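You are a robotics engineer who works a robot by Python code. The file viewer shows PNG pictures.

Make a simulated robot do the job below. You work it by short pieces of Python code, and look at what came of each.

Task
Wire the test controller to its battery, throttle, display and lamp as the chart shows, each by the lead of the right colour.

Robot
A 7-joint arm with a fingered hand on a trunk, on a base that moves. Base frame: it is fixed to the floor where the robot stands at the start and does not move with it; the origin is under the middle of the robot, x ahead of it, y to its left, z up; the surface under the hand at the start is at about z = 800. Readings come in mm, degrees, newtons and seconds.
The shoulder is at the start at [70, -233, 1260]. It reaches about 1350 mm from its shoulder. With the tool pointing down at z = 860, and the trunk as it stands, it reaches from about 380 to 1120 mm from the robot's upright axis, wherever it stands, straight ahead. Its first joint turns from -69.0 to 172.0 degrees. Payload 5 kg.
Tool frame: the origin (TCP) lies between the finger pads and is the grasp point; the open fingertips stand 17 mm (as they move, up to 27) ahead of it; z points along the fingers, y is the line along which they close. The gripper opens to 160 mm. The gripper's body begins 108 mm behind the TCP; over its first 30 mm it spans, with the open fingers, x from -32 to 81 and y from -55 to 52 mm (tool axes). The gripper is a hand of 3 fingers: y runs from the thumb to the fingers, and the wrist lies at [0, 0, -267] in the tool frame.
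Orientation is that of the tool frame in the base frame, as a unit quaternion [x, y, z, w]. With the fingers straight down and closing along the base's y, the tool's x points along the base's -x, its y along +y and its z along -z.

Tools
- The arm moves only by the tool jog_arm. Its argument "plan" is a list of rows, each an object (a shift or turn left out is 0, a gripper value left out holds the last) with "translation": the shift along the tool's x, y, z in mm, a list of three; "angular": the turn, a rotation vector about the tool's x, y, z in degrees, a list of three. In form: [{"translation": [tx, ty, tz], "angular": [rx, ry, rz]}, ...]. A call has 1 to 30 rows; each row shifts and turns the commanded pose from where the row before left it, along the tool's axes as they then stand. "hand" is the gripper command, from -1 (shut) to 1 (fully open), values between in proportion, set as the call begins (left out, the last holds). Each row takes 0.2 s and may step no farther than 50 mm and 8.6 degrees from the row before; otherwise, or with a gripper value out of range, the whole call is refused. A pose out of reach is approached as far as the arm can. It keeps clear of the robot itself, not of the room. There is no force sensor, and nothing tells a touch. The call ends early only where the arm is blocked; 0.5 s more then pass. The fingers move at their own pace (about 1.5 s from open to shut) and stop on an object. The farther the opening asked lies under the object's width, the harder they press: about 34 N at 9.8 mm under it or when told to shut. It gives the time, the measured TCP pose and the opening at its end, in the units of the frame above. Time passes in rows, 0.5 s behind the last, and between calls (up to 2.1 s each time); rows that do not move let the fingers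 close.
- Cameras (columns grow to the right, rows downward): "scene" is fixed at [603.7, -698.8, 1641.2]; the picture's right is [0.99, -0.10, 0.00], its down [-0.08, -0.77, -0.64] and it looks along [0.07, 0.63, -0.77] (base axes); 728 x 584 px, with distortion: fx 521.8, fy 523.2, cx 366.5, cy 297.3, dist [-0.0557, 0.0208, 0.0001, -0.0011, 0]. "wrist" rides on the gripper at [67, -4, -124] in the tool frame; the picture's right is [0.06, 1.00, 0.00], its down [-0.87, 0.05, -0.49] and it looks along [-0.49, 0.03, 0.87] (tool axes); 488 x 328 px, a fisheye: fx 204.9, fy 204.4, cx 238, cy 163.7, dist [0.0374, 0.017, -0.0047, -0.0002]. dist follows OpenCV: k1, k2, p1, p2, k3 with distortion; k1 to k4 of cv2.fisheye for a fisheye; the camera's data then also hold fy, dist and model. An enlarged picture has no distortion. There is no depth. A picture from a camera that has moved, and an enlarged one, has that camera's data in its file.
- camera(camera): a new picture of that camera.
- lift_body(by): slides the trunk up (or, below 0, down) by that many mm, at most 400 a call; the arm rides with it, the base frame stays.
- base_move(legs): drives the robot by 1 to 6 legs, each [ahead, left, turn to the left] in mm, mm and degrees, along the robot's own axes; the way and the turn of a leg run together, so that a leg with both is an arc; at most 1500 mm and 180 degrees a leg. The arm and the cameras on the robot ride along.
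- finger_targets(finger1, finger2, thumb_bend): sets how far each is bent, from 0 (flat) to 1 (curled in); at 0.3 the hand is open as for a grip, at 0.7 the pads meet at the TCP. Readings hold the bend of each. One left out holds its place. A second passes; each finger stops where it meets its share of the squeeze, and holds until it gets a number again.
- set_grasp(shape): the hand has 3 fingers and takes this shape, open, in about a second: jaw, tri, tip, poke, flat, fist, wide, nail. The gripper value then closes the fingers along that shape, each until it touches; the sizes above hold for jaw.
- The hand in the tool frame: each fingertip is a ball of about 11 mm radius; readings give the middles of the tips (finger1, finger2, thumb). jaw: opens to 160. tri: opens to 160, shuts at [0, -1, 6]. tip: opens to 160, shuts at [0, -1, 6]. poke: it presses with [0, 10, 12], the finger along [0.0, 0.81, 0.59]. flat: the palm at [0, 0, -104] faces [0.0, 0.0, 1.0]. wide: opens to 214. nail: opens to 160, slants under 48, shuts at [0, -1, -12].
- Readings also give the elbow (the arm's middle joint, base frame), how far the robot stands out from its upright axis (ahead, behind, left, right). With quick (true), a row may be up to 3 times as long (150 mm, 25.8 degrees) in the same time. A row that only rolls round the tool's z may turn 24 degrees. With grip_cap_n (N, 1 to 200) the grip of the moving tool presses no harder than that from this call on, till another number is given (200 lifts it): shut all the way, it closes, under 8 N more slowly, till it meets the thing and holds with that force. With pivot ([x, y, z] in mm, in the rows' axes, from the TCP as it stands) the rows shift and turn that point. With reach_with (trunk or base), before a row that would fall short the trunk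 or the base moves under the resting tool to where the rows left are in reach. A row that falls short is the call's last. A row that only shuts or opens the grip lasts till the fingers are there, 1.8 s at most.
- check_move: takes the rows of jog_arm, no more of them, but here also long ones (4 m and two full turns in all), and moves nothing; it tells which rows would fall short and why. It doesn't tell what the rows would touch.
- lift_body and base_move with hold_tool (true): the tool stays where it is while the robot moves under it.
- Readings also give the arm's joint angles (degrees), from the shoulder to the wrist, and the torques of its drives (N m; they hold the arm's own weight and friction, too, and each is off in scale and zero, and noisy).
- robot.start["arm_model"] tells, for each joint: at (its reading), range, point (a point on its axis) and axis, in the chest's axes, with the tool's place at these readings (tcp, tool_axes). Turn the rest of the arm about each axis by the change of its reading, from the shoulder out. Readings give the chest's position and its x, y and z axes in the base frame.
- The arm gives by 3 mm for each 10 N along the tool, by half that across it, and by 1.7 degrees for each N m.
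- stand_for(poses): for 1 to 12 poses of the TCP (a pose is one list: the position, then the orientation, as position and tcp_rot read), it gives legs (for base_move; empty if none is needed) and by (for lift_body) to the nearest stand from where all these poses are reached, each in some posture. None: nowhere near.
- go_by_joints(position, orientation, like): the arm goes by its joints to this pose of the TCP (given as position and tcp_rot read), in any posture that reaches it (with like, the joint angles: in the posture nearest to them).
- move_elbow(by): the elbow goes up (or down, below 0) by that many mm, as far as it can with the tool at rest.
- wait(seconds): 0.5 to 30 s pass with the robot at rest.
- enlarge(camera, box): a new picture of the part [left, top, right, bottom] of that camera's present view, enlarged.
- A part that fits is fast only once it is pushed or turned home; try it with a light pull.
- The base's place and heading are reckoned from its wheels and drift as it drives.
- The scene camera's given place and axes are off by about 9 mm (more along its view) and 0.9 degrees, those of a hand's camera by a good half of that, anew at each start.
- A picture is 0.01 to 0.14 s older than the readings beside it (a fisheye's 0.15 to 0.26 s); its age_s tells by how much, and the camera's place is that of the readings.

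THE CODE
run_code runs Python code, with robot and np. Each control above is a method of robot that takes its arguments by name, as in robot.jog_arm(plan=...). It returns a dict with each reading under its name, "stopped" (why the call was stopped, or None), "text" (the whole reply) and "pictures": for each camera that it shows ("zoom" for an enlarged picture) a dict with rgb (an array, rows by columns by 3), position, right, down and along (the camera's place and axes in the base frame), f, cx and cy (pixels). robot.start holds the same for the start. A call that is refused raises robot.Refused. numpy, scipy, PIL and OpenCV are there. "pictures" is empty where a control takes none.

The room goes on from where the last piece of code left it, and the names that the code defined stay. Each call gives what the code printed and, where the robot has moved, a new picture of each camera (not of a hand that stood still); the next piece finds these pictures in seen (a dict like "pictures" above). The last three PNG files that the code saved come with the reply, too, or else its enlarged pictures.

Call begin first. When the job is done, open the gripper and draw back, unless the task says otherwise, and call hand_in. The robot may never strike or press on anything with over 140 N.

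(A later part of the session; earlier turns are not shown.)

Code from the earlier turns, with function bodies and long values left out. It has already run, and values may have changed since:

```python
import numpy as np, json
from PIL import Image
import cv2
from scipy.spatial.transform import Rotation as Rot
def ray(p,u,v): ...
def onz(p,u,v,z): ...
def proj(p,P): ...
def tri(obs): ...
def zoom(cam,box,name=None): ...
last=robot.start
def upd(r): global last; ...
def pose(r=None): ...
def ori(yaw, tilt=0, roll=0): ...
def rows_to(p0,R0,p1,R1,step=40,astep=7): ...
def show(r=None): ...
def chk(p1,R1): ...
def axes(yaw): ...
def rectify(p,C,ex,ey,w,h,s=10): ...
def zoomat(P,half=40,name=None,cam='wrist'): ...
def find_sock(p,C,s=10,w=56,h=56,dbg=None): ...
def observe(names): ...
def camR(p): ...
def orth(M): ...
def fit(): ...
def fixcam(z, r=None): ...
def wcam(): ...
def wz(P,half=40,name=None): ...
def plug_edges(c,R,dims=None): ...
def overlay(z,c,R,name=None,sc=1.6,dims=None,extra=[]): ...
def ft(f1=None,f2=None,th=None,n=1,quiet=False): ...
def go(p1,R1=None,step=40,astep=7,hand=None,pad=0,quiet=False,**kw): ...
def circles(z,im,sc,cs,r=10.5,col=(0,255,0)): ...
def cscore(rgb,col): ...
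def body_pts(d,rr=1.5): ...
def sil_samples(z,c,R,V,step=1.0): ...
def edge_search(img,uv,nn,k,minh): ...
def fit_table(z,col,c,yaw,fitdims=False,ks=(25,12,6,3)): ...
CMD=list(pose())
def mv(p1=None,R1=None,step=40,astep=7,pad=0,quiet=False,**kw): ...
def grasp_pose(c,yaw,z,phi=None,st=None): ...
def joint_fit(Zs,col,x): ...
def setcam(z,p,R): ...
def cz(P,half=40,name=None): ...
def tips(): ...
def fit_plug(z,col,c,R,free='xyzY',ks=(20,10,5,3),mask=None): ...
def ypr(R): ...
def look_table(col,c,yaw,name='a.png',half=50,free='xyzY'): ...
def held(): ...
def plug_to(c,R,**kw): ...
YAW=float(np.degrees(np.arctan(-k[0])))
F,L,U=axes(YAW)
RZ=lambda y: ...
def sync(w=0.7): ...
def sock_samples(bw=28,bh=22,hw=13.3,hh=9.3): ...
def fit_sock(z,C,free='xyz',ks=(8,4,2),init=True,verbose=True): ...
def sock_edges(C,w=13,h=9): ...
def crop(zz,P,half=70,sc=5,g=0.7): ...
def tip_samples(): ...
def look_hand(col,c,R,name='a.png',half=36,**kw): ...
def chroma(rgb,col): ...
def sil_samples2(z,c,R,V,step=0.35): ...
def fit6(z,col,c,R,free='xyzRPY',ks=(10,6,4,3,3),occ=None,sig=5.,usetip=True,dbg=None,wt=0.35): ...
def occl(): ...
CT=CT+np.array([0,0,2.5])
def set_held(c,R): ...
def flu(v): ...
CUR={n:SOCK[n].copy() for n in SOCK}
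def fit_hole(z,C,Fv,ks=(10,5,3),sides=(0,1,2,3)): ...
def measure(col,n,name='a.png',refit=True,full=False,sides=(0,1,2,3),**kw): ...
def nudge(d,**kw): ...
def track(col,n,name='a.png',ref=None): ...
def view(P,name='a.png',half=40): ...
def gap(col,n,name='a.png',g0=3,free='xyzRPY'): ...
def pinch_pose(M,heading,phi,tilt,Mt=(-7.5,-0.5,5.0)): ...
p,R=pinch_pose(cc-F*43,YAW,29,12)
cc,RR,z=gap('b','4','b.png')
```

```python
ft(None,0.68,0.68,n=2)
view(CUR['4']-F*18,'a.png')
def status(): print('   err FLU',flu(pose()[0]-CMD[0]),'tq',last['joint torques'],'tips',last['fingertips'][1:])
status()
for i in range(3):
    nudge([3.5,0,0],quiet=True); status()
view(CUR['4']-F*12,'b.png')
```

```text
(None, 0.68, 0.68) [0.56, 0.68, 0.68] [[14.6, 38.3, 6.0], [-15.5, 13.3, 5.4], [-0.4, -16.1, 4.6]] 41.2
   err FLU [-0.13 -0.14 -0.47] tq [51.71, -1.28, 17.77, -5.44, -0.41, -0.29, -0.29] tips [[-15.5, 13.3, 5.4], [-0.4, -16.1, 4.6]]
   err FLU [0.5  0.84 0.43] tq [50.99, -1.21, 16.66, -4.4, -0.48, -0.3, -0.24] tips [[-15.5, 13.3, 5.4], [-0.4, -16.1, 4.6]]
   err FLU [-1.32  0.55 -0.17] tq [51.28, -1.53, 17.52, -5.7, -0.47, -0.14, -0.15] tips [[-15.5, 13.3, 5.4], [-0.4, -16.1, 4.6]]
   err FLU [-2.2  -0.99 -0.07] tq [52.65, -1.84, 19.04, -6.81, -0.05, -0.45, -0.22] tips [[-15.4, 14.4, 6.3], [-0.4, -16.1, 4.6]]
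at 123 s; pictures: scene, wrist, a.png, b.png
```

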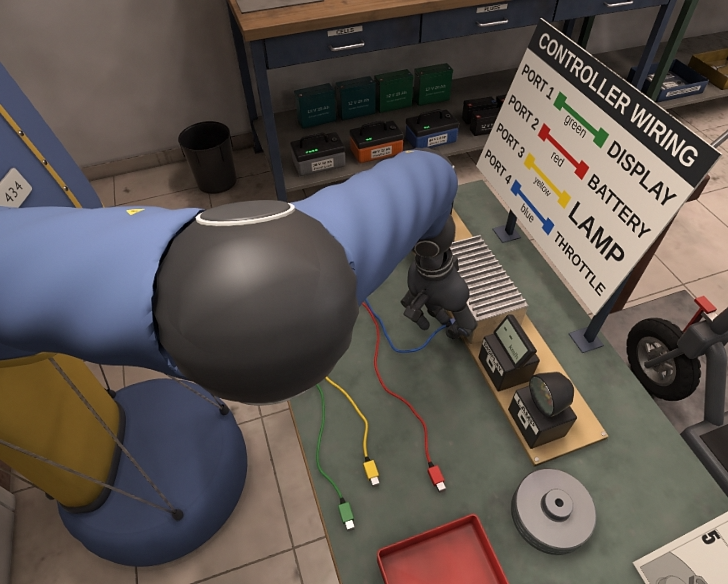

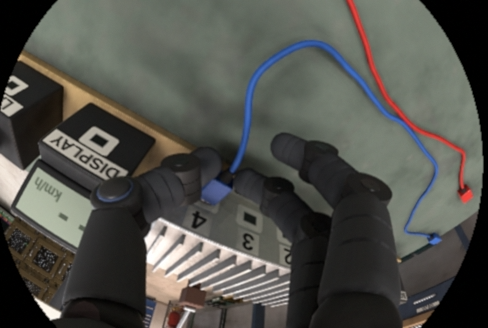

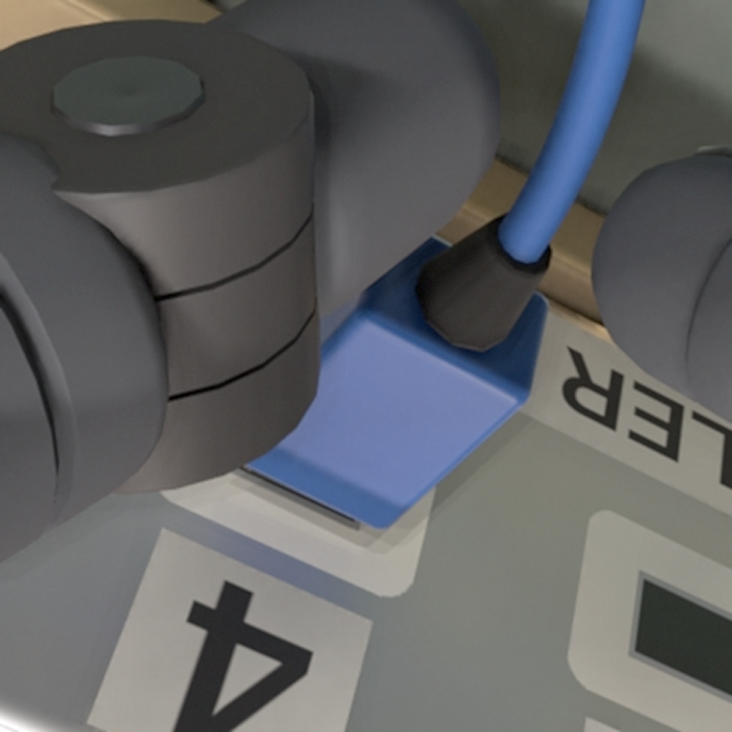

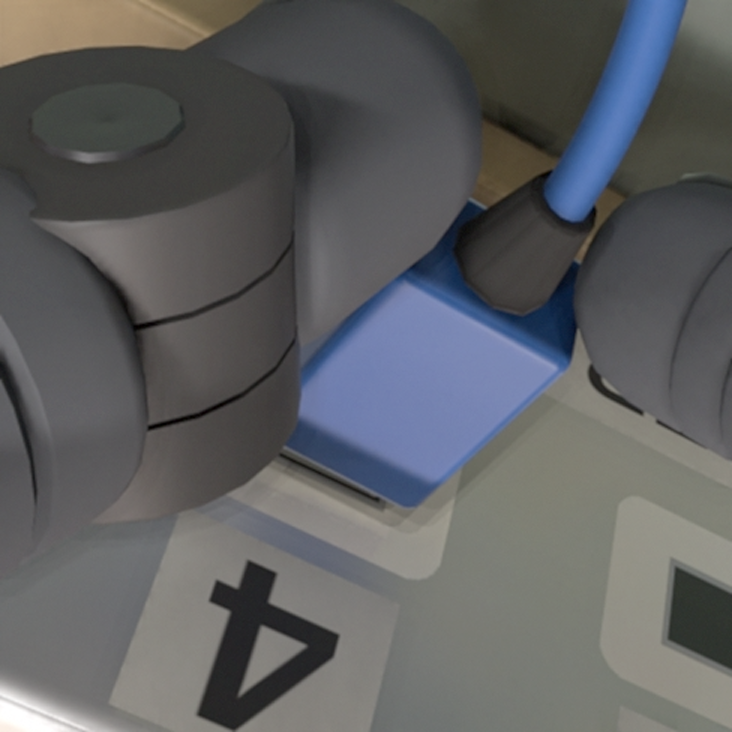

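```python
def push(d):
    p0,R0=CMD; p1=p0+F*d[0]+L*d[1]+U*d[2]
    r=upd(robot.jog_arm(plan=rows_to(p0,R0,p1,R0,step=3))); CMD[0]=p1
    if r['stopped']: print(r['text'][:500])
    status(); return r
push([-4,0,0]); ft(None,0.692,0.697,n=1)
ims=[]
for d in [5,3,3,3]:
    push([d,0,0]); z=view(CUR['4']-F*8,'a.png'); ims.append(np.array(Image.open('a.png')))
    if last['stopped']: break
while len(ims)<4: ims.append(ims[-1]*0)
Image.fromarray(np.vstack([np.hstack(ims[:2]),np.hstack(ims[2:])])).save('a.png')
```

```text
err FLU [-1.51 -0.21 -0.17] tq [50.1, -1.61, 17.46, -4.87, -0.53, -0.13, -0.19] tips [[-14.6, 13.6, 7.0], [-0.4, -16.1, 4.6]]
(None, 0.692, 0.697) [0.56, 0.69, 0.69] [[14.6, 38.3, 6.0], [-15.7, 13.2, 5.9], [0.4, -13.4, 4.8]] 39.8
   err FLU [-3.66 -1.19  1.63] tq [51.8, -1.49, 17.58, -8.34, 0.14, -1.06, -0.14] tips [[-15.6, 13.6, 7.6], [0.4, -13.4, 4.8]]
   err FLU [-3.63 -0.98 -0.27] tq [53.71, -0.62, 19.17, -10.25, 1.35, -1.89, -0.1] tips [[-14.7, 14.5, 7.1], [0.4, -13.4, 4.8]]
   err FLU [-3.65 -0.55  0.23] tq [54.12, -0.83, 19.19, -13.07, 0.85, -3.08, -0.11] tips [[-15.0, 14.6, 7.4], [0.8, -14.0, 5.5]]
   err FLU [-7.87 -2.21 -0.57] tq [58.03, -2.41, 23.46, -15.51, 3.11, -3.52, -0.38] tips [[-14.8, 14.5, 6.3], [-0.6, -9.6, 2.8]]
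at 128 s; pictures: scene, wrist, a.png
```

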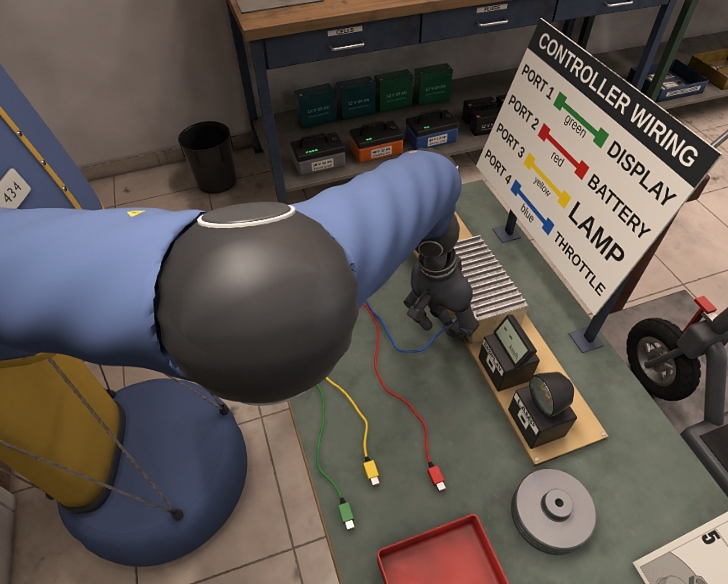

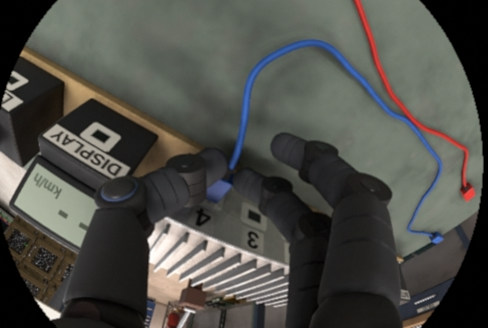

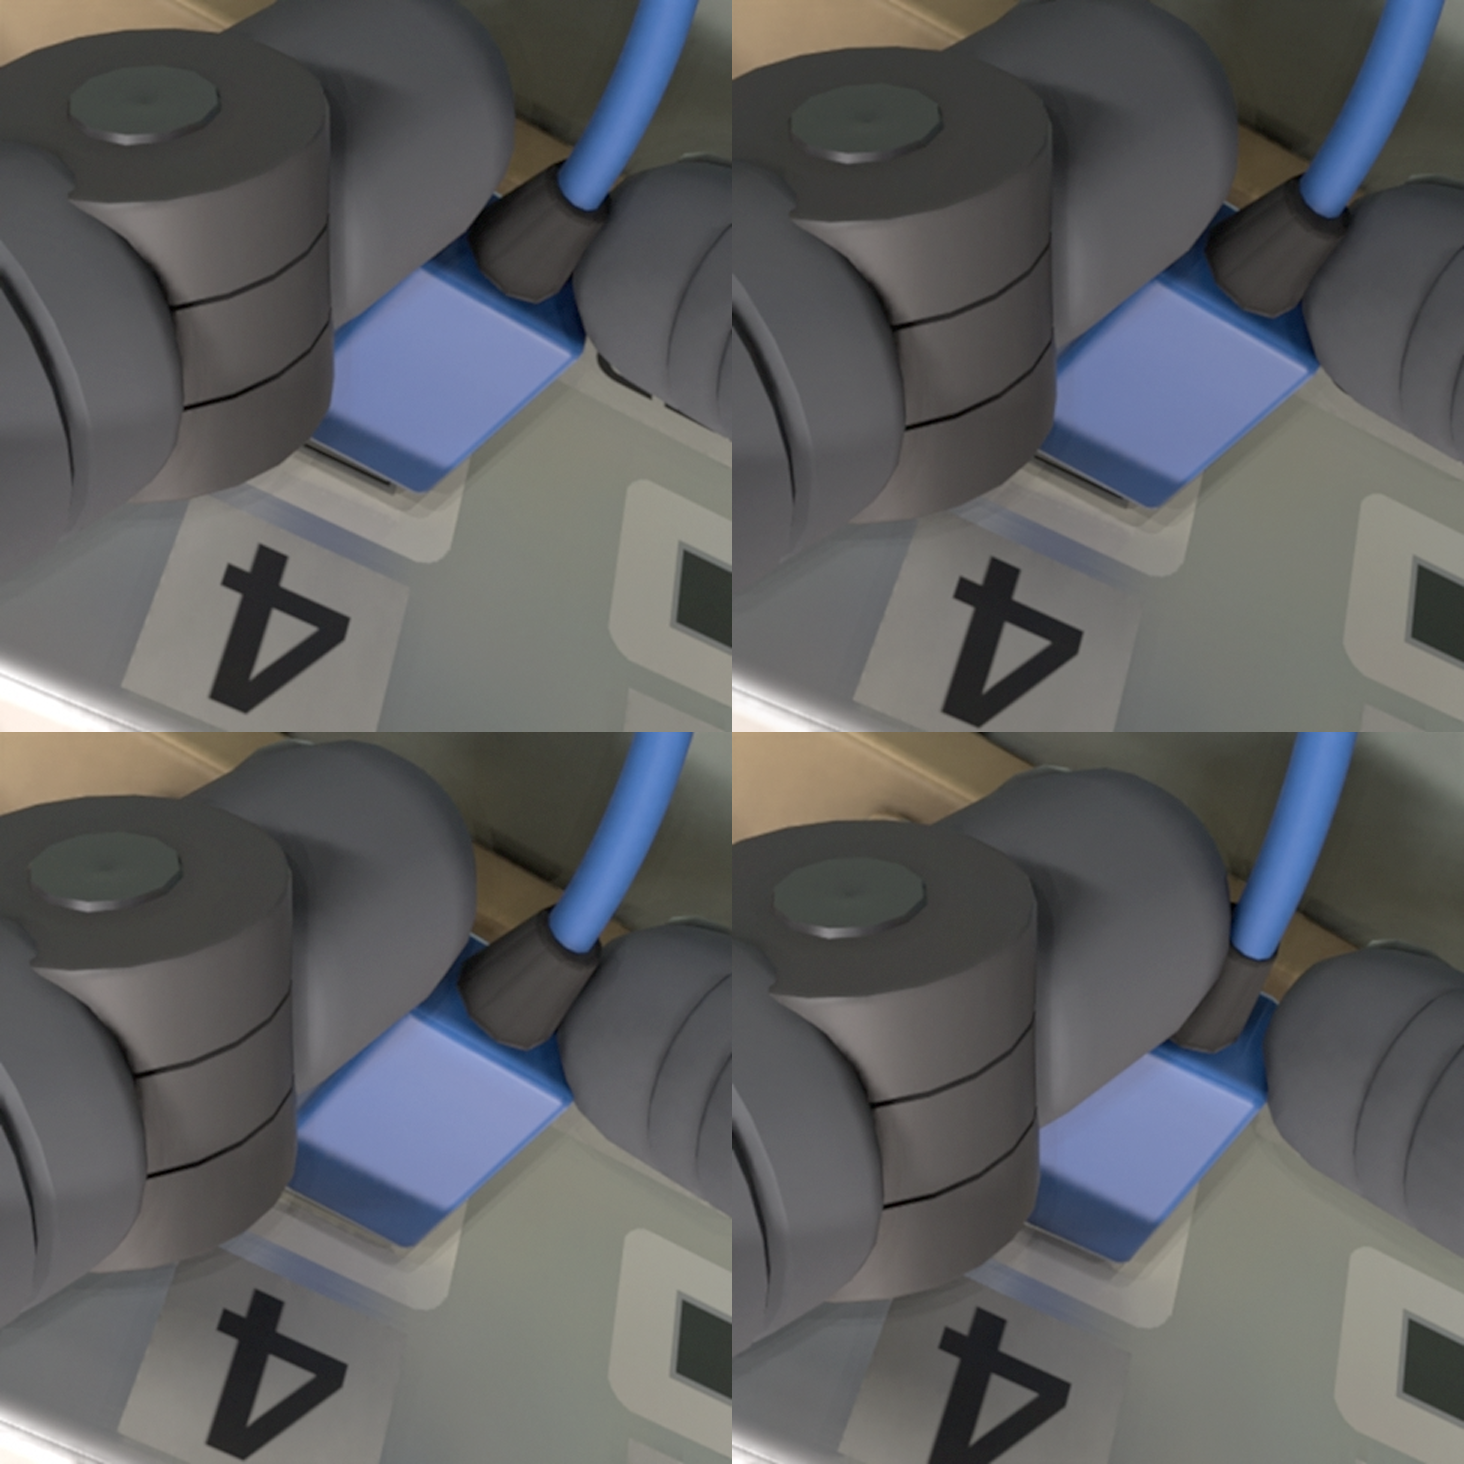

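```python
push([-9,0,0]); view(CUR['4']-F*8,'c.png')
ft(None,0.61,0.61,n=2)
mv(CUR['4']-F*35+U*35,ori(YAW,0),step=8,astep=4)
cc,RR,z=gap('b','4','a.png',g0=0.5)
CUR['3']=fit_sock(cz(CUR['3'],40),CUR['3']); print('port3 F',CUR['3']@F,'plug front',cc@F)
zoomat(CUR['4']-F*10,30,'b.png',cam='scene')
```

```text
err FLU [ 0.39 -1.42 -1.07] tq [51.6, -2.69, 20.6, -5.04, 0.41, -0.05, -0.29] tips [[-15.2, 16.5, 5.8], [-0.8, -10.4, 4.4]]
(None, 0.61, 0.61) [0.56, 0.61, 0.61] [[14.6, 38.3, 6.0], [-15.3, 28.9, 5.6], [0.4, -29.7, 5.4]] 55.1
cmd [ 814.09 -120.52  886.88] err [-1.19 -1.88  0.52] [-0.09 -0.24  0.47] q [108.0, 25.5, -119.4, 95.4, -67.2, 13.6, 55.1]
plug [ 0.36  1.39 -1.91] [-2.95  3.55 -0.52] [248, 0.22]
sock [850.   -56.32 817.32] [(4, 0.45), None, (2, 1.14), (7, 0.0), (9, -0.11), (2, 0.7), (3, -0.06), (8, 1.76)]
port3 F 814.6903454711584 plug front 800.4303766766545
at 134 s; pictures: scene, wrist, c.png, a.png, b.png
```

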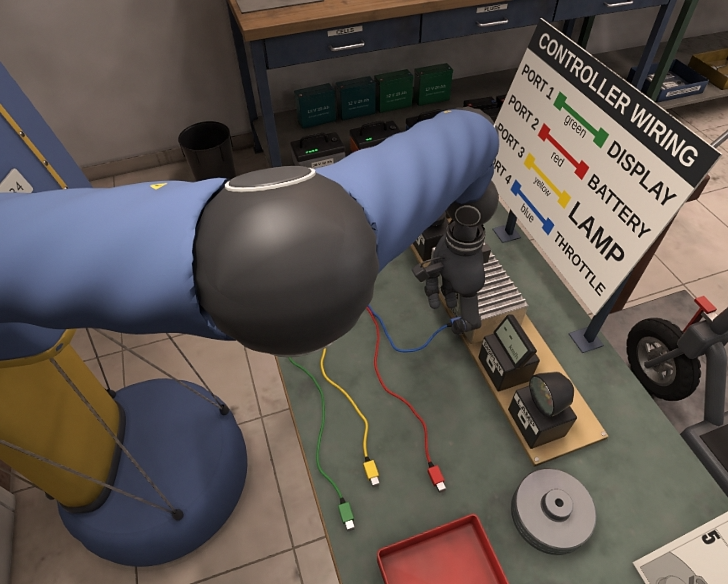

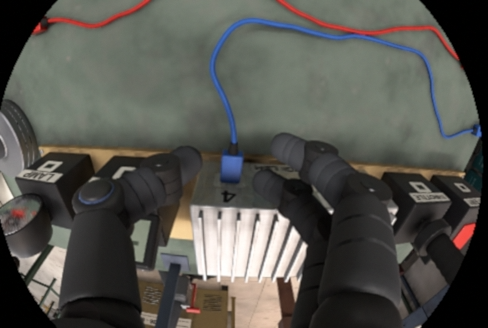

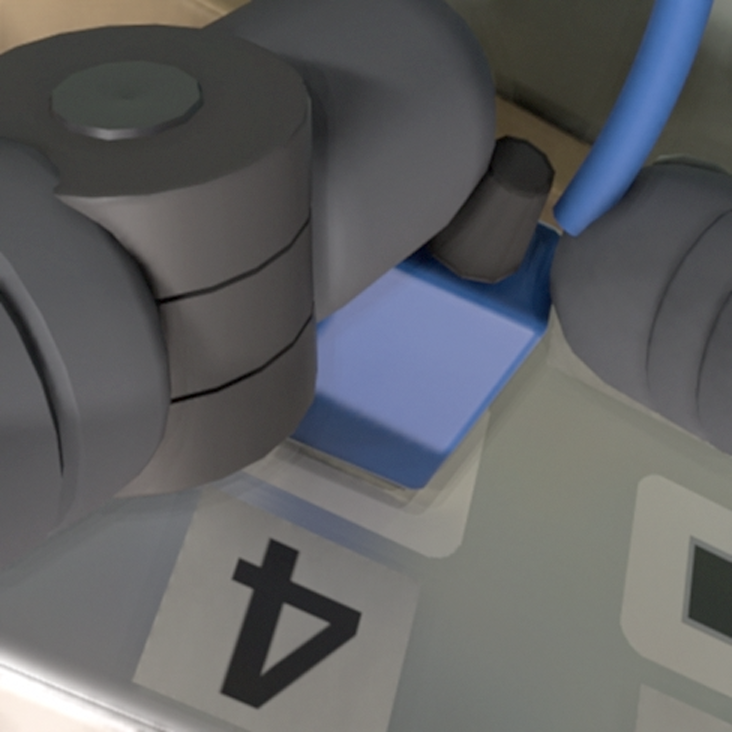

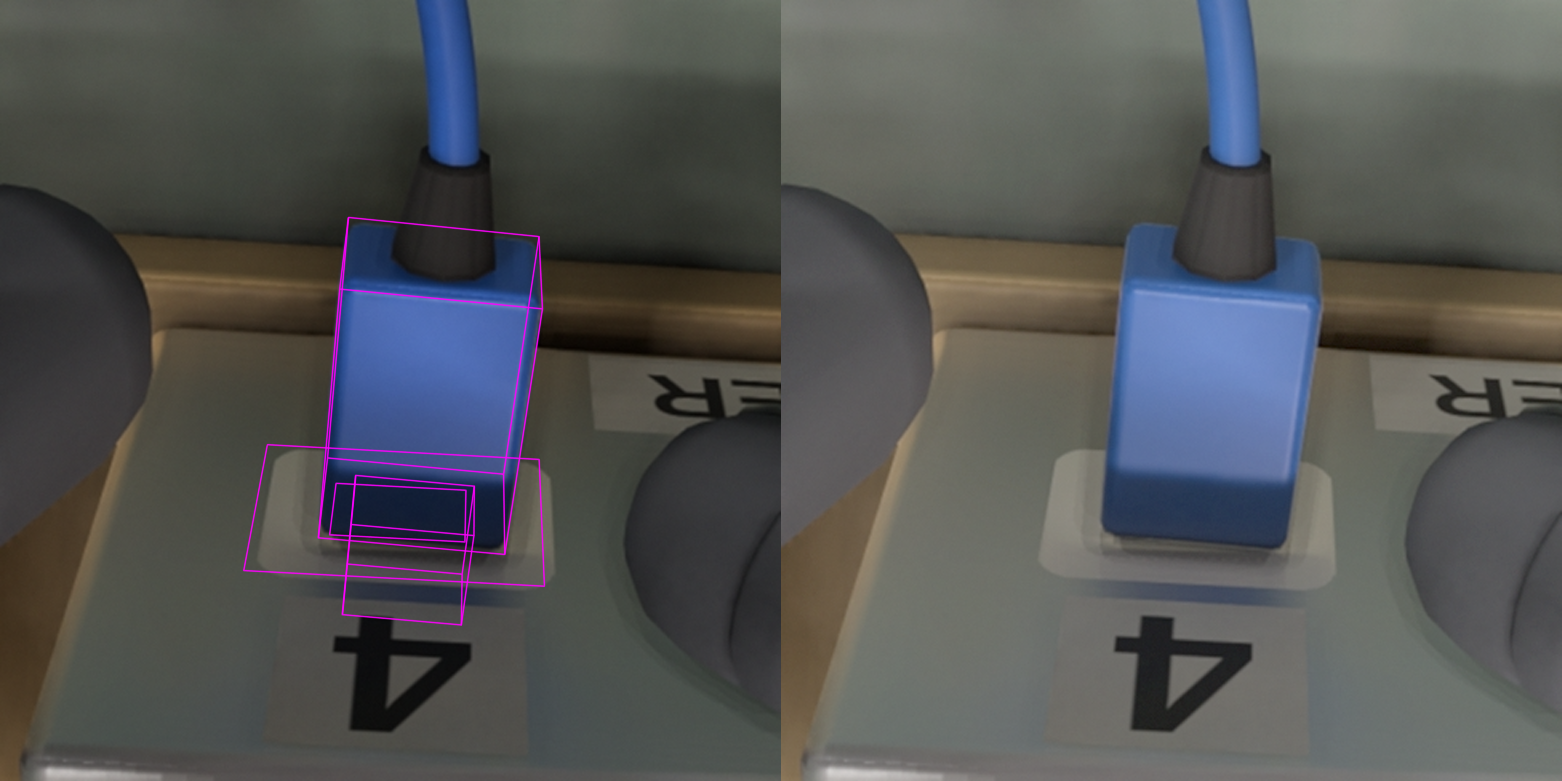

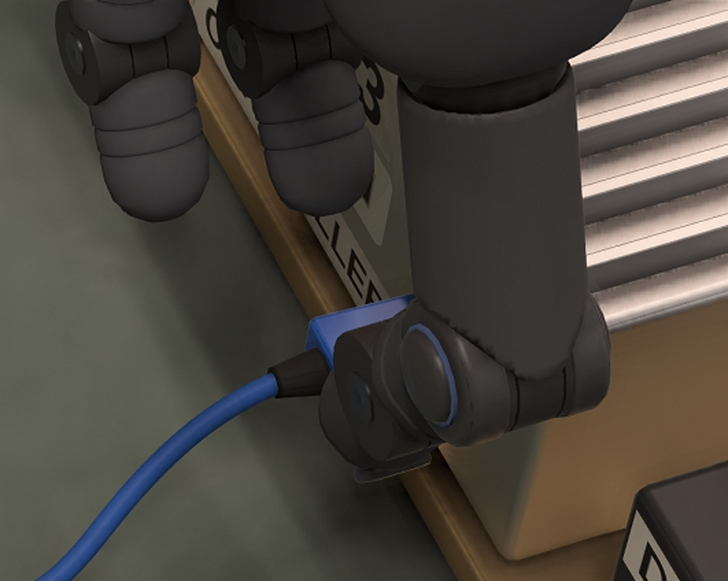

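```python
CUR['3']=np.array([837.24,-68.25,852.6])
p,R=pinch_pose(cc-F*20+U*18+L*0.5,YAW-2,23,15,Mt=(-7.5,0,5.3)); mv(p,R,step=5,astep=3)
cc,RR,z=gap('b','4','a.png',g0=0.5)
p,R=pinch_pose(cc+RR.apply([-20,0,0.5]),YAW-2,23,15,Mt=(-7.5,0,5.3)); mv(p,R,step=5,astep=3)
ft(None,0.64,0.64)
view(CUR['4']-F*10,'b.png')
ft(None,0.75,0.75); upd(robot.wait(seconds=0.7)); status()
view(CUR['4']-F*10,'c.png')
```

```text
cmd [ 821.3  -119.61  871.3 ] err [-0.7  -0.09  2.  ] [-0.05 -0.15  0.18] q [109.1, 29.3, -122.8, 105.5, -56.7, -3.8, 39.7]
plug [ 0.49  2.53 -1.62] [-2.51  0.71 -0.68] [243, 0.14]
cmd [ 821.1  -118.1   854.34] err [-0.9   1.1   1.26] [-0.17 -0.08  0.05] q [107.6, 29.0, -123.0, 105.0, -56.1, -4.9, 39.6]
(None, 0.64, 0.64) [0.56, 0.64, 0.64] [[14.6, 38.3, 6.0], [-15.6, 22.7, 6.0], [0.0, -24.1, 4.6]] 49.3
(None, 0.75, 0.75) [0.56, 0.67, 0.69] [[14.6, 38.3, 6.0], [-14.4, 18.0, 5.0], [-0.5, -13.0, 4.8]] 38.2
   err FLU [ 0.62 -1.28  0.96] tq [49.23, -5.45, 20.22, -2.03, 1.1, 0.98, -0.12] tips [[-14.4, 18.0, 5.0], [0.3, -13.3, 5.0]]
at 140 s; pictures: scene, wrist, a.png, b.png, c.png
```

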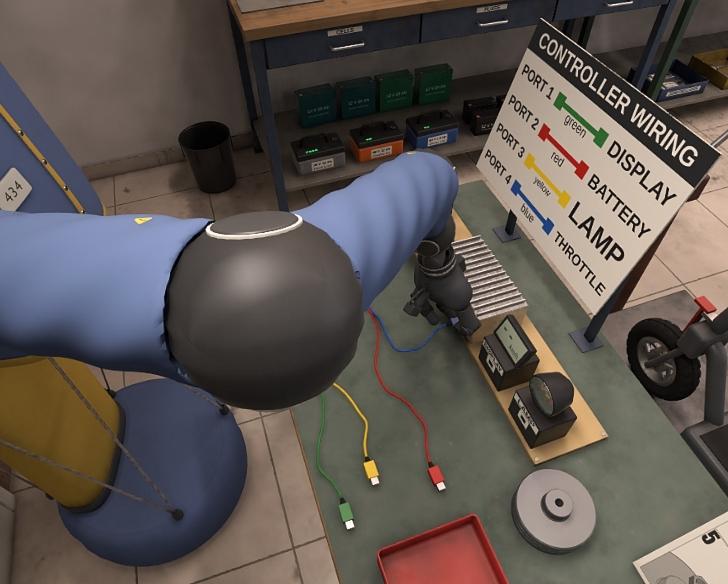

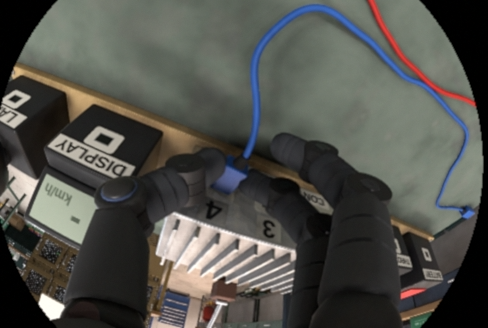

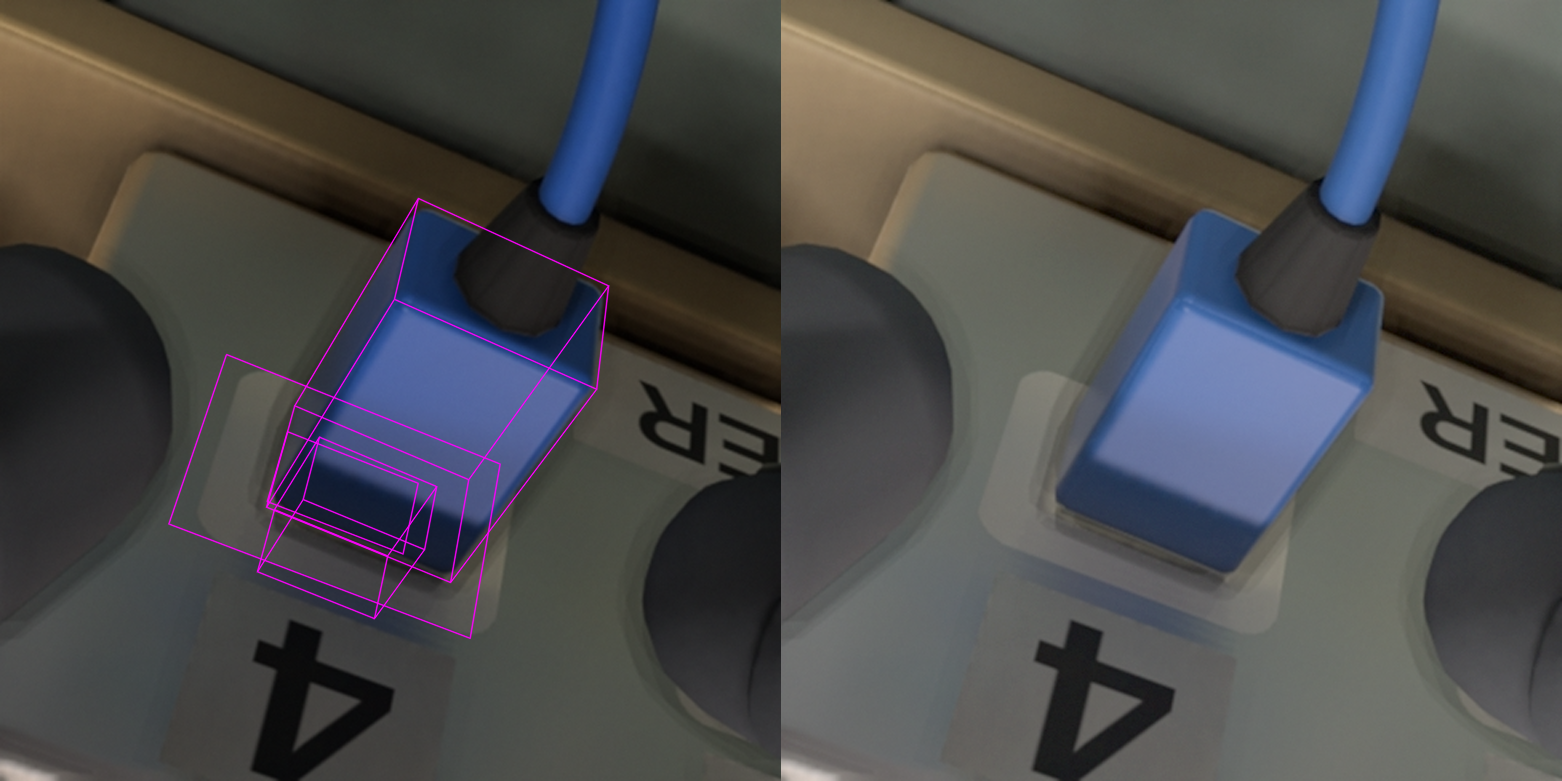

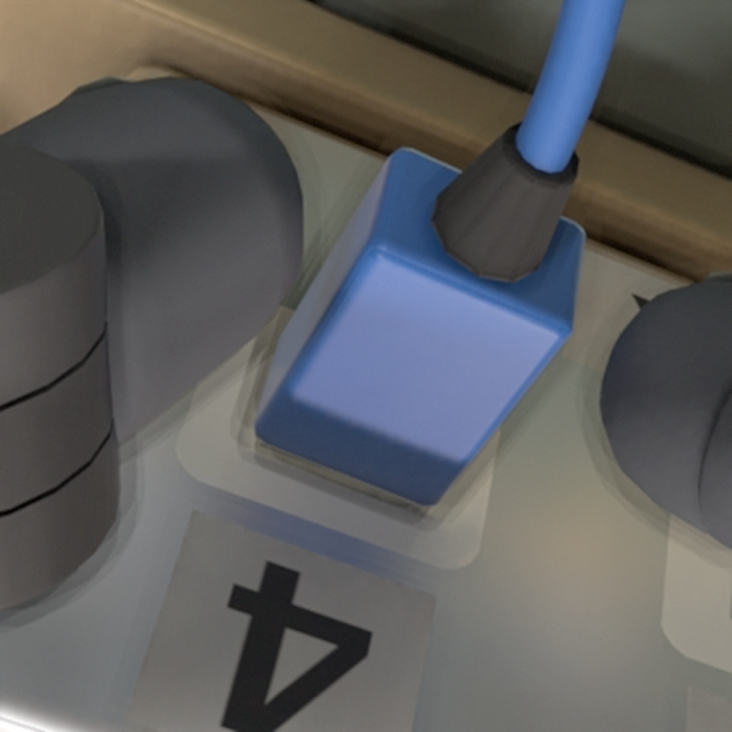

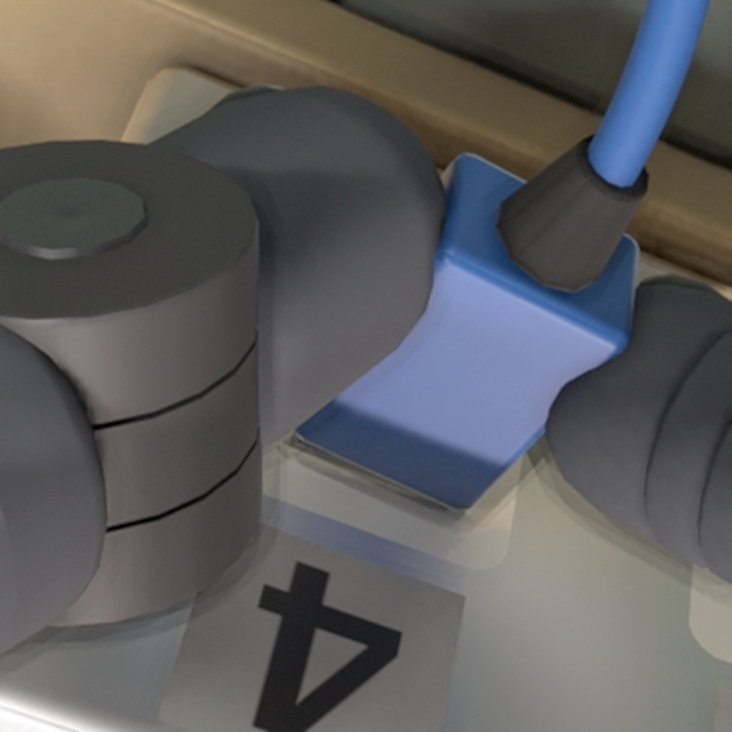

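```python
AM=robot.start['arm_model']
def jac(r=None):
    r=r or last; q=np.array(r['joint angles'])-np.array(AM['at'])
    pts=np.array(AM['point'],float); ax=np.array(AM['axis'],float); tcp=np.array(AM['tcp'],float)
    for i in range(7):
        Ri=Rot.from_rotvec(ax[i]/np.linalg.norm(ax[i])*np.radians(q[i]))
        if i<6: pts[i+1:]=pts[i]+Ri.apply(pts[i+1:]-pts[i]); ax[i+1:]=Ri.apply(ax[i+1:])
        tcp=pts[i]+Ri.apply(tcp-pts[i])
    return np.cross(ax,tcp-pts)/1000
TQ0=np.array([51.3,-1.4,17.5,-5.2,-0.45,-0.35,-0.22])
def force():
    w=1/np.array([1.0,1.2,0.8,0.7,0.15,0.15,0.1]); J=jac()
    return flu(np.linalg.lstsq(J*w[:,None],(np.array(last['joint torques'])-TQ0)*w,rcond=None)[0])
def tare():
    global TQ0; TQ0=np.array(last['joint torques'])
def status(): print('   err FLU',flu(pose()[0]-CMD[0]),'force FLU',force().round(1),'tips',last['fingertips'][1:])
status()
def grid(ims,name,n=2):
    while len(ims)%n: ims=ims+[ims[-1]*0]
    Image.fromarray(np.vstack([np.hstack(ims[i:i+n]) for i in range(0,len(ims),n)])).save(name)
def shot(P,half=40,sc=1.25):
    z=cz(P,half); return cv2.resize((255*(z['rgb']/255.)**0.7).astype(np.uint8),None,fx=sc,fy=sc,interpolation=cv2.INTER_CUBIC)
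ims=[]
for d in [[2,-3,0],[3,0,0],[3,0,0],[3,0,0]]:
    push(d); ims.append(shot(CUR['4']-F*8))
grid(ims,'a.png')
```

```text
err FLU [ 0.62 -1.28  0.96] force FLU [-2.2  6.3 -0.3] tips [[-14.4, 18.0, 5.0], [0.3, -13.3, 5.0]]
   err FLU [-0.94 -0.33  1.76] force FLU [ 2.6  3.6 -2.7] tips [[-14.6, 18.6, 6.1], [-0.3, -10.5, 4.1]]
   err FLU [-4.38 -0.02  2.06] force FLU [ 8.4  4.3 -2.3] tips [[-15.3, 20.3, 6.1], [-0.3, -10.5, 4.1]]
   err FLU [-6.54 -2.17  1.46] force FLU [14.8  5.6 -4. ] tips [[-15.3, 20.3, 6.1], [0.3, -9.9, 4.8]]
   err FLU [-7.22 -3.23  1.96] force FLU [21.7  6.9 -3.3] tips [[-15.3, 21.6, 6.2], [0.2, -9.6, 3.6]]
at 142 s; pictures: scene, wrist, a.png
```

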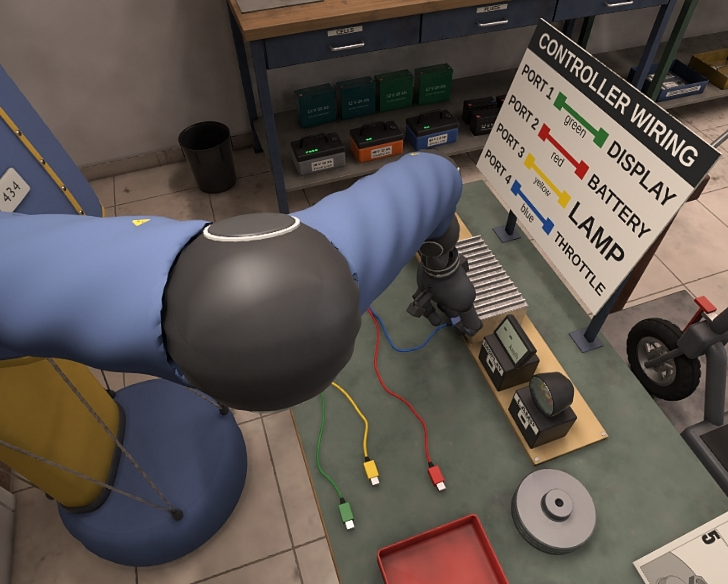

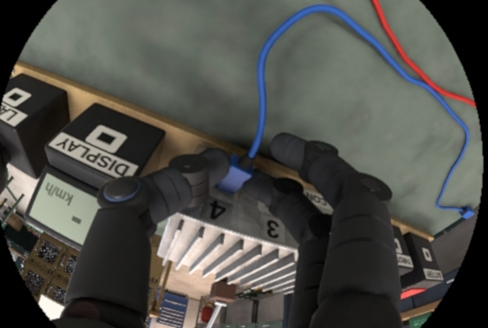

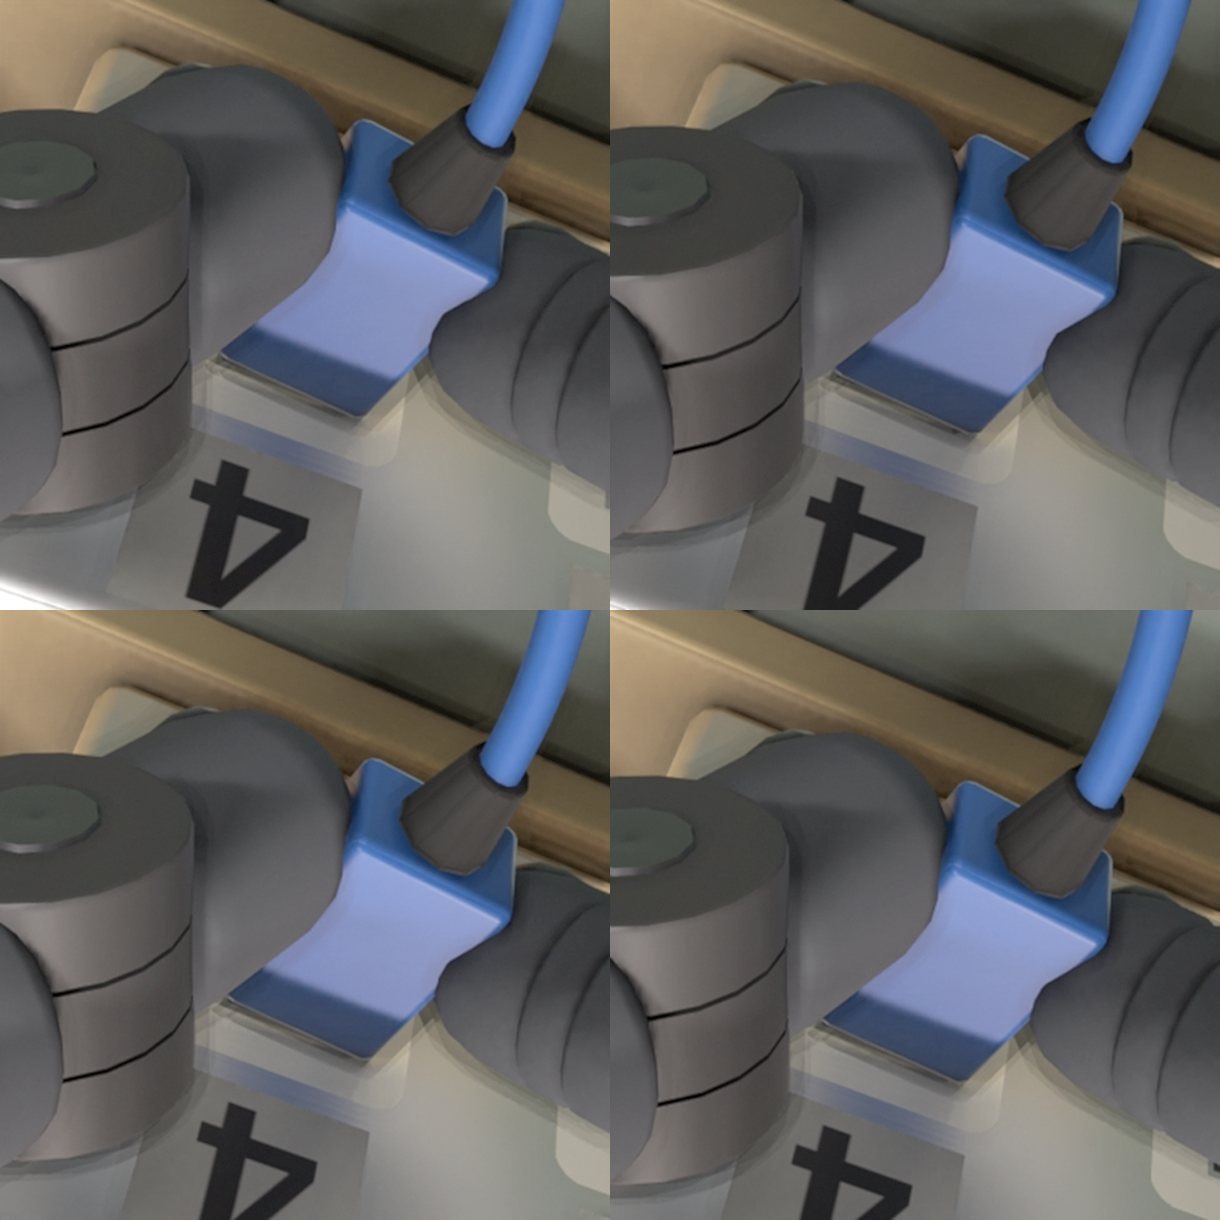

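```python
ims=[]
for d in [[-10,0,0],[-2.5,0,0],[-2,0,0]]:
    push(d); ims.append(shot(CUR['4']-F*8))
push([4.5,0,0]); ims.append(shot(CUR['4']-F*8))
grid(ims,'a.png')
```

```text
err FLU [ 1.67 -0.92  2.26] force FLU [ 0.1  5.  -2.2] tips [[-15.3, 21.6, 6.2], [-0.4, -10.2, 4.0]]
   err FLU [ 3.31 -2.87 -0.34] force FLU [-6.2  4.1 -3.4] tips [[-15.0, 18.9, 6.0], [-0.4, -10.2, 4.0]]
   err FLU [ 4.45 -0.82  1.36] force FLU [-11.8   4.2  -0.8] tips [[-15.0, 18.9, 6.0], [-0.4, -10.2, 4.0]]
   err FLU [ 0.68 -1.2   1.36] force FLU [-0.4  3.  -0.7] tips [[-15.0, 18.9, 6.0], [-0.4, -10.2, 4.0]]
at 144 s; pictures: scene, wrist, a.png
```

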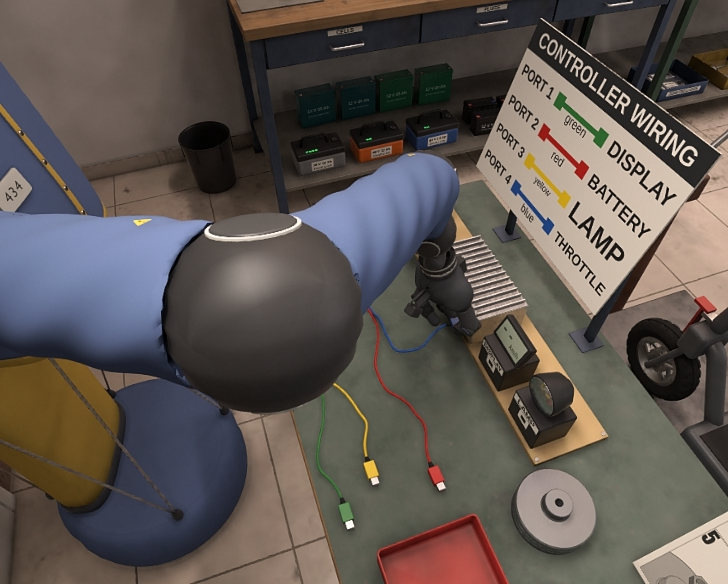

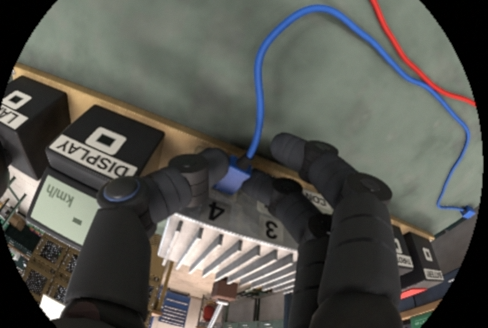

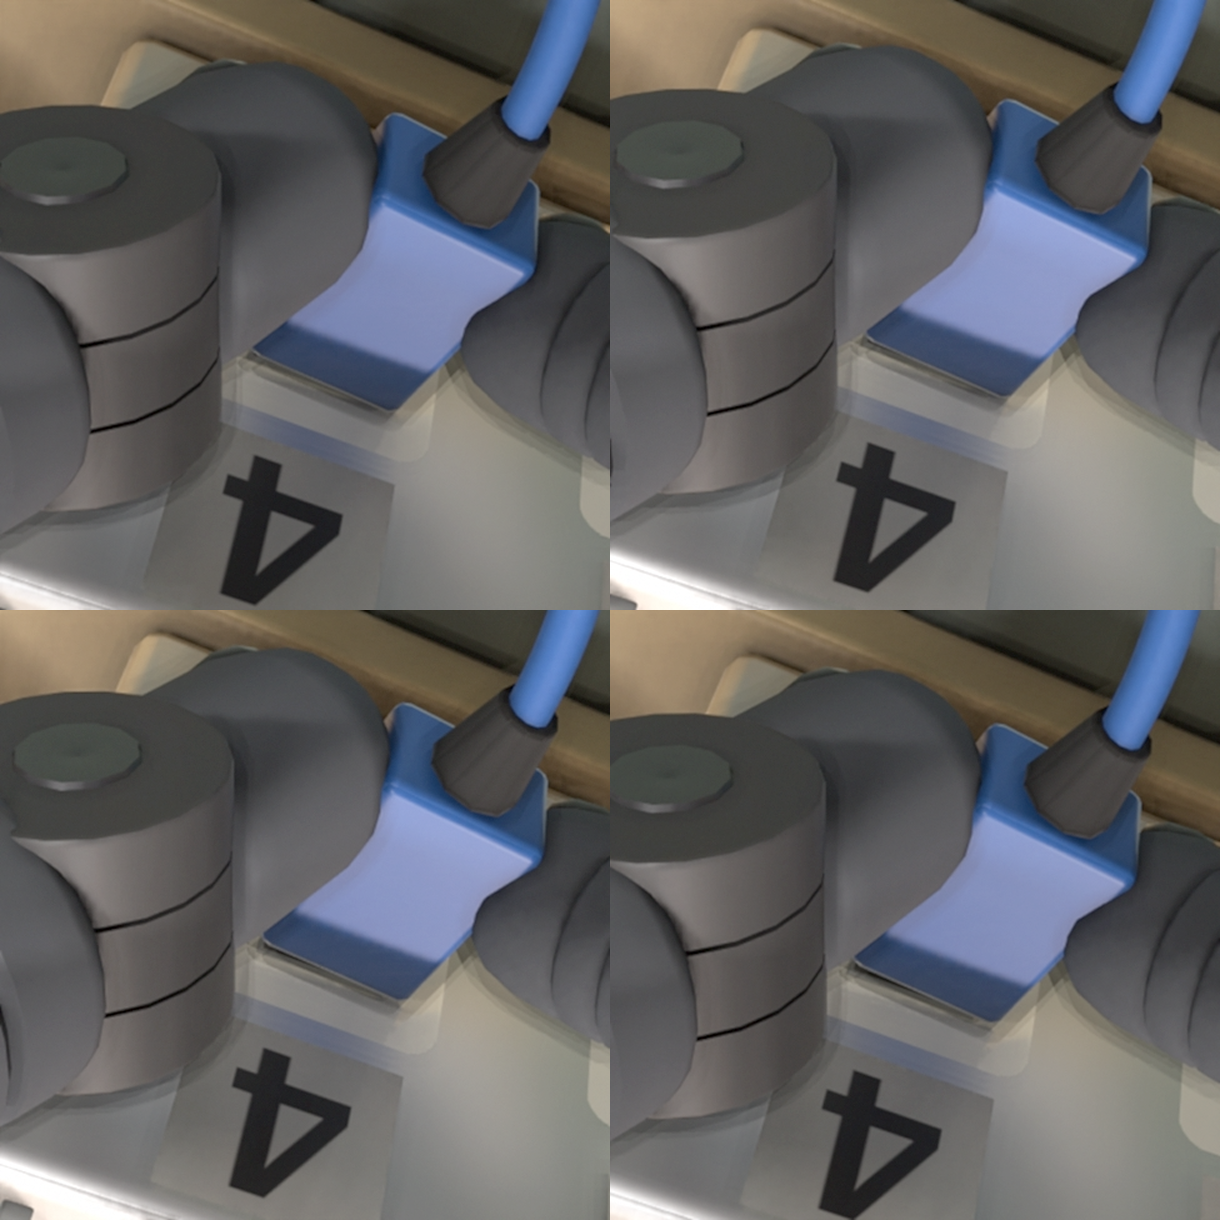

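```python
push([5,-1.5,0]); push([-5,0,0])
ft(None,0.61,0.61,n=2)
mv(CMD[0]-F*10+U*35,step=8)
mv(CUR['4']-F*35+U*40,ori(YAW,0),step=8,astep=4)
cc,RR,z=gap('b','4','a.png',g0=0.5)
sync()
mv([720,100,950],ori(60,0))
```

```text
err FLU [-4.27 -1.25  0.26] force FLU [10.1  2.3 -2.7] tips [[-14.6, 20.6, 6.4], [0.0, -8.7, 4.4]]
   err FLU [ 0.19 -0.92 -0.04] force FLU [-2.   2.  -0.1] tips [[-14.6, 20.6, 6.4], [0.0, -8.7, 4.4]]
(None, 0.61, 0.61) [0.56, 0.61, 0.61] [[14.6, 38.3, 6.0], [-14.9, 29.4, 6.9], [0.5, -29.9, 4.4]] 55.1
cmd [ 813.37 -124.53  889.34] err [-0.57 -1.27  0.76] [-0.06 -0.03  0.03] q [110.3, 30.3, -122.2, 107.0, -57.8, -3.2, 40.2]
cmd [ 814.09 -120.52  891.88] err [-0.69 -0.28  1.22] [0.23 0.03 0.01] q [108.5, 25.4, -119.6, 95.4, -67.1, 14.3, 55.5]
plug [ 0.08  1.12 -2.67] [-3.91  2.18 -0.67] [247, 0.2]
cmd [720. 100. 950.] err [-1.5  0.5 -2. ] [-0.1  -0.06  0.1 ] q [113.5, 8.4, -115.5, 100.1, -64.8, 18.8, 30.6]
at 154 s; pictures: scene, wrist, a.png
```

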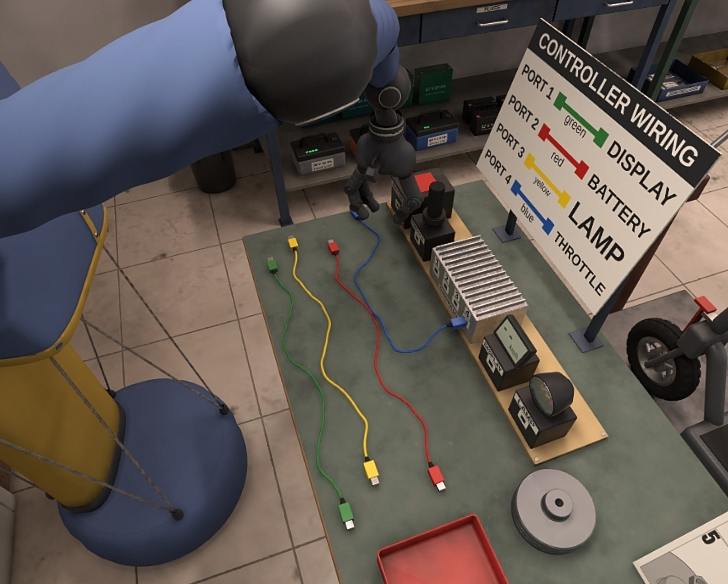

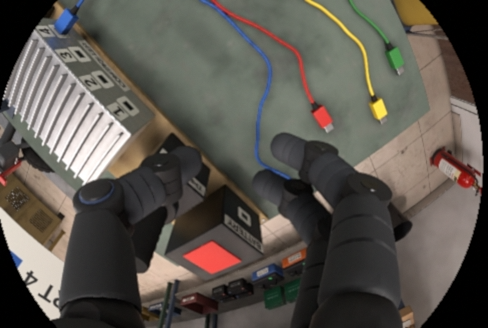

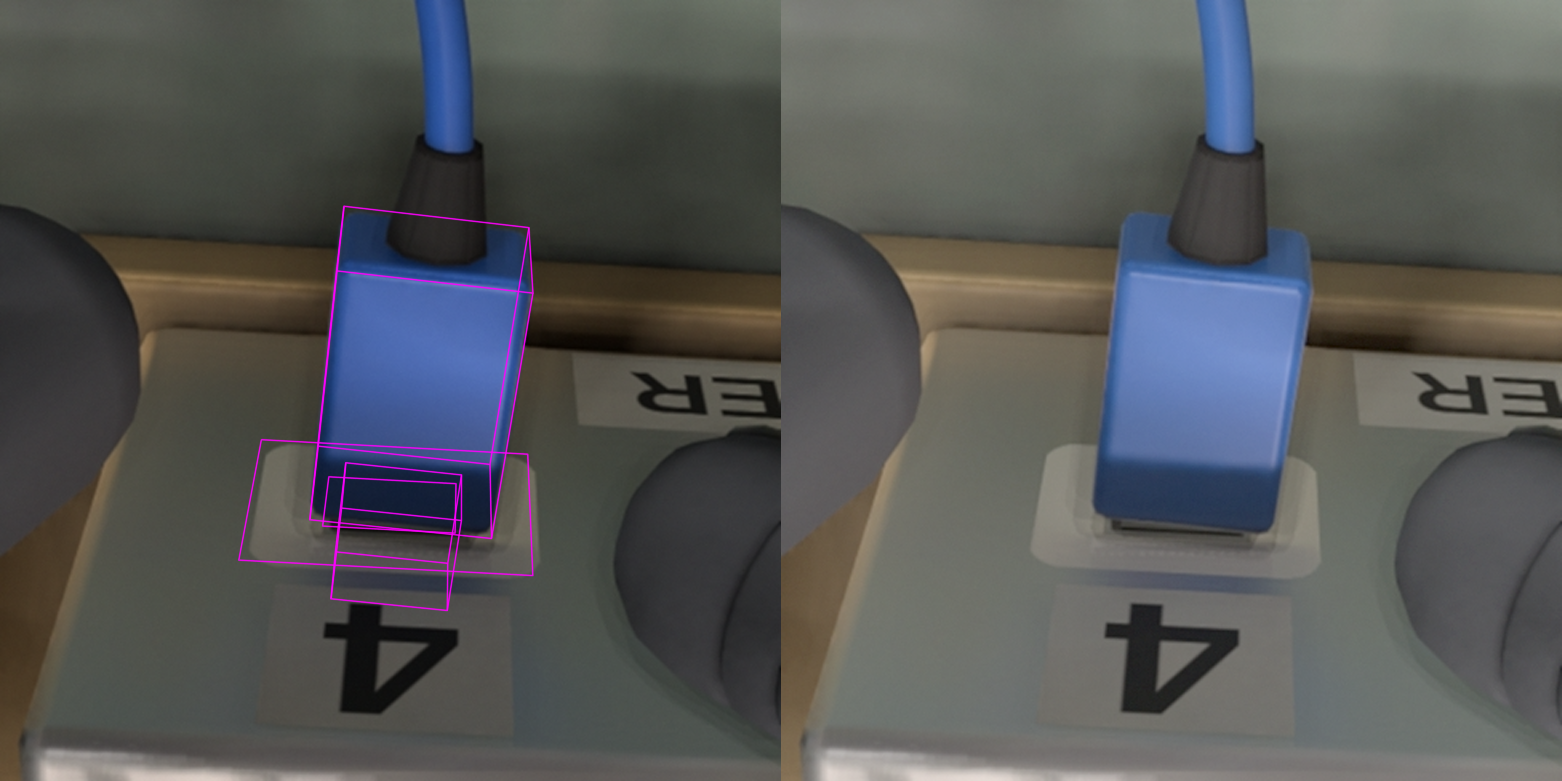

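```python
def topview(n,name='a.png',back=14,h=100,dl=0):
    C=CUR[n]; R=ori(YAW,0); cam=C-F*back+L*dl; p=cam-R.apply(CT); p[2]=C[2]+h
    mv(p,R,quiet=True); z=cz(C-F*10,40)
    im=rectify(z,C-F*12+U*6,-L,-F,50,50,16); im=(255*(im/255.)**0.7).astype(np.uint8)
    if name: Image.fromarray(im).save(name)
    return z,im
zoomat(CUR['4']-F*10,20,'b.png',cam='scene')
mv([760,-60,970],ori(YAW,0),quiet=True)
z,im=topview('4')
```

```text
at 157 s; pictures: scene, wrist, b.png, a.png
```

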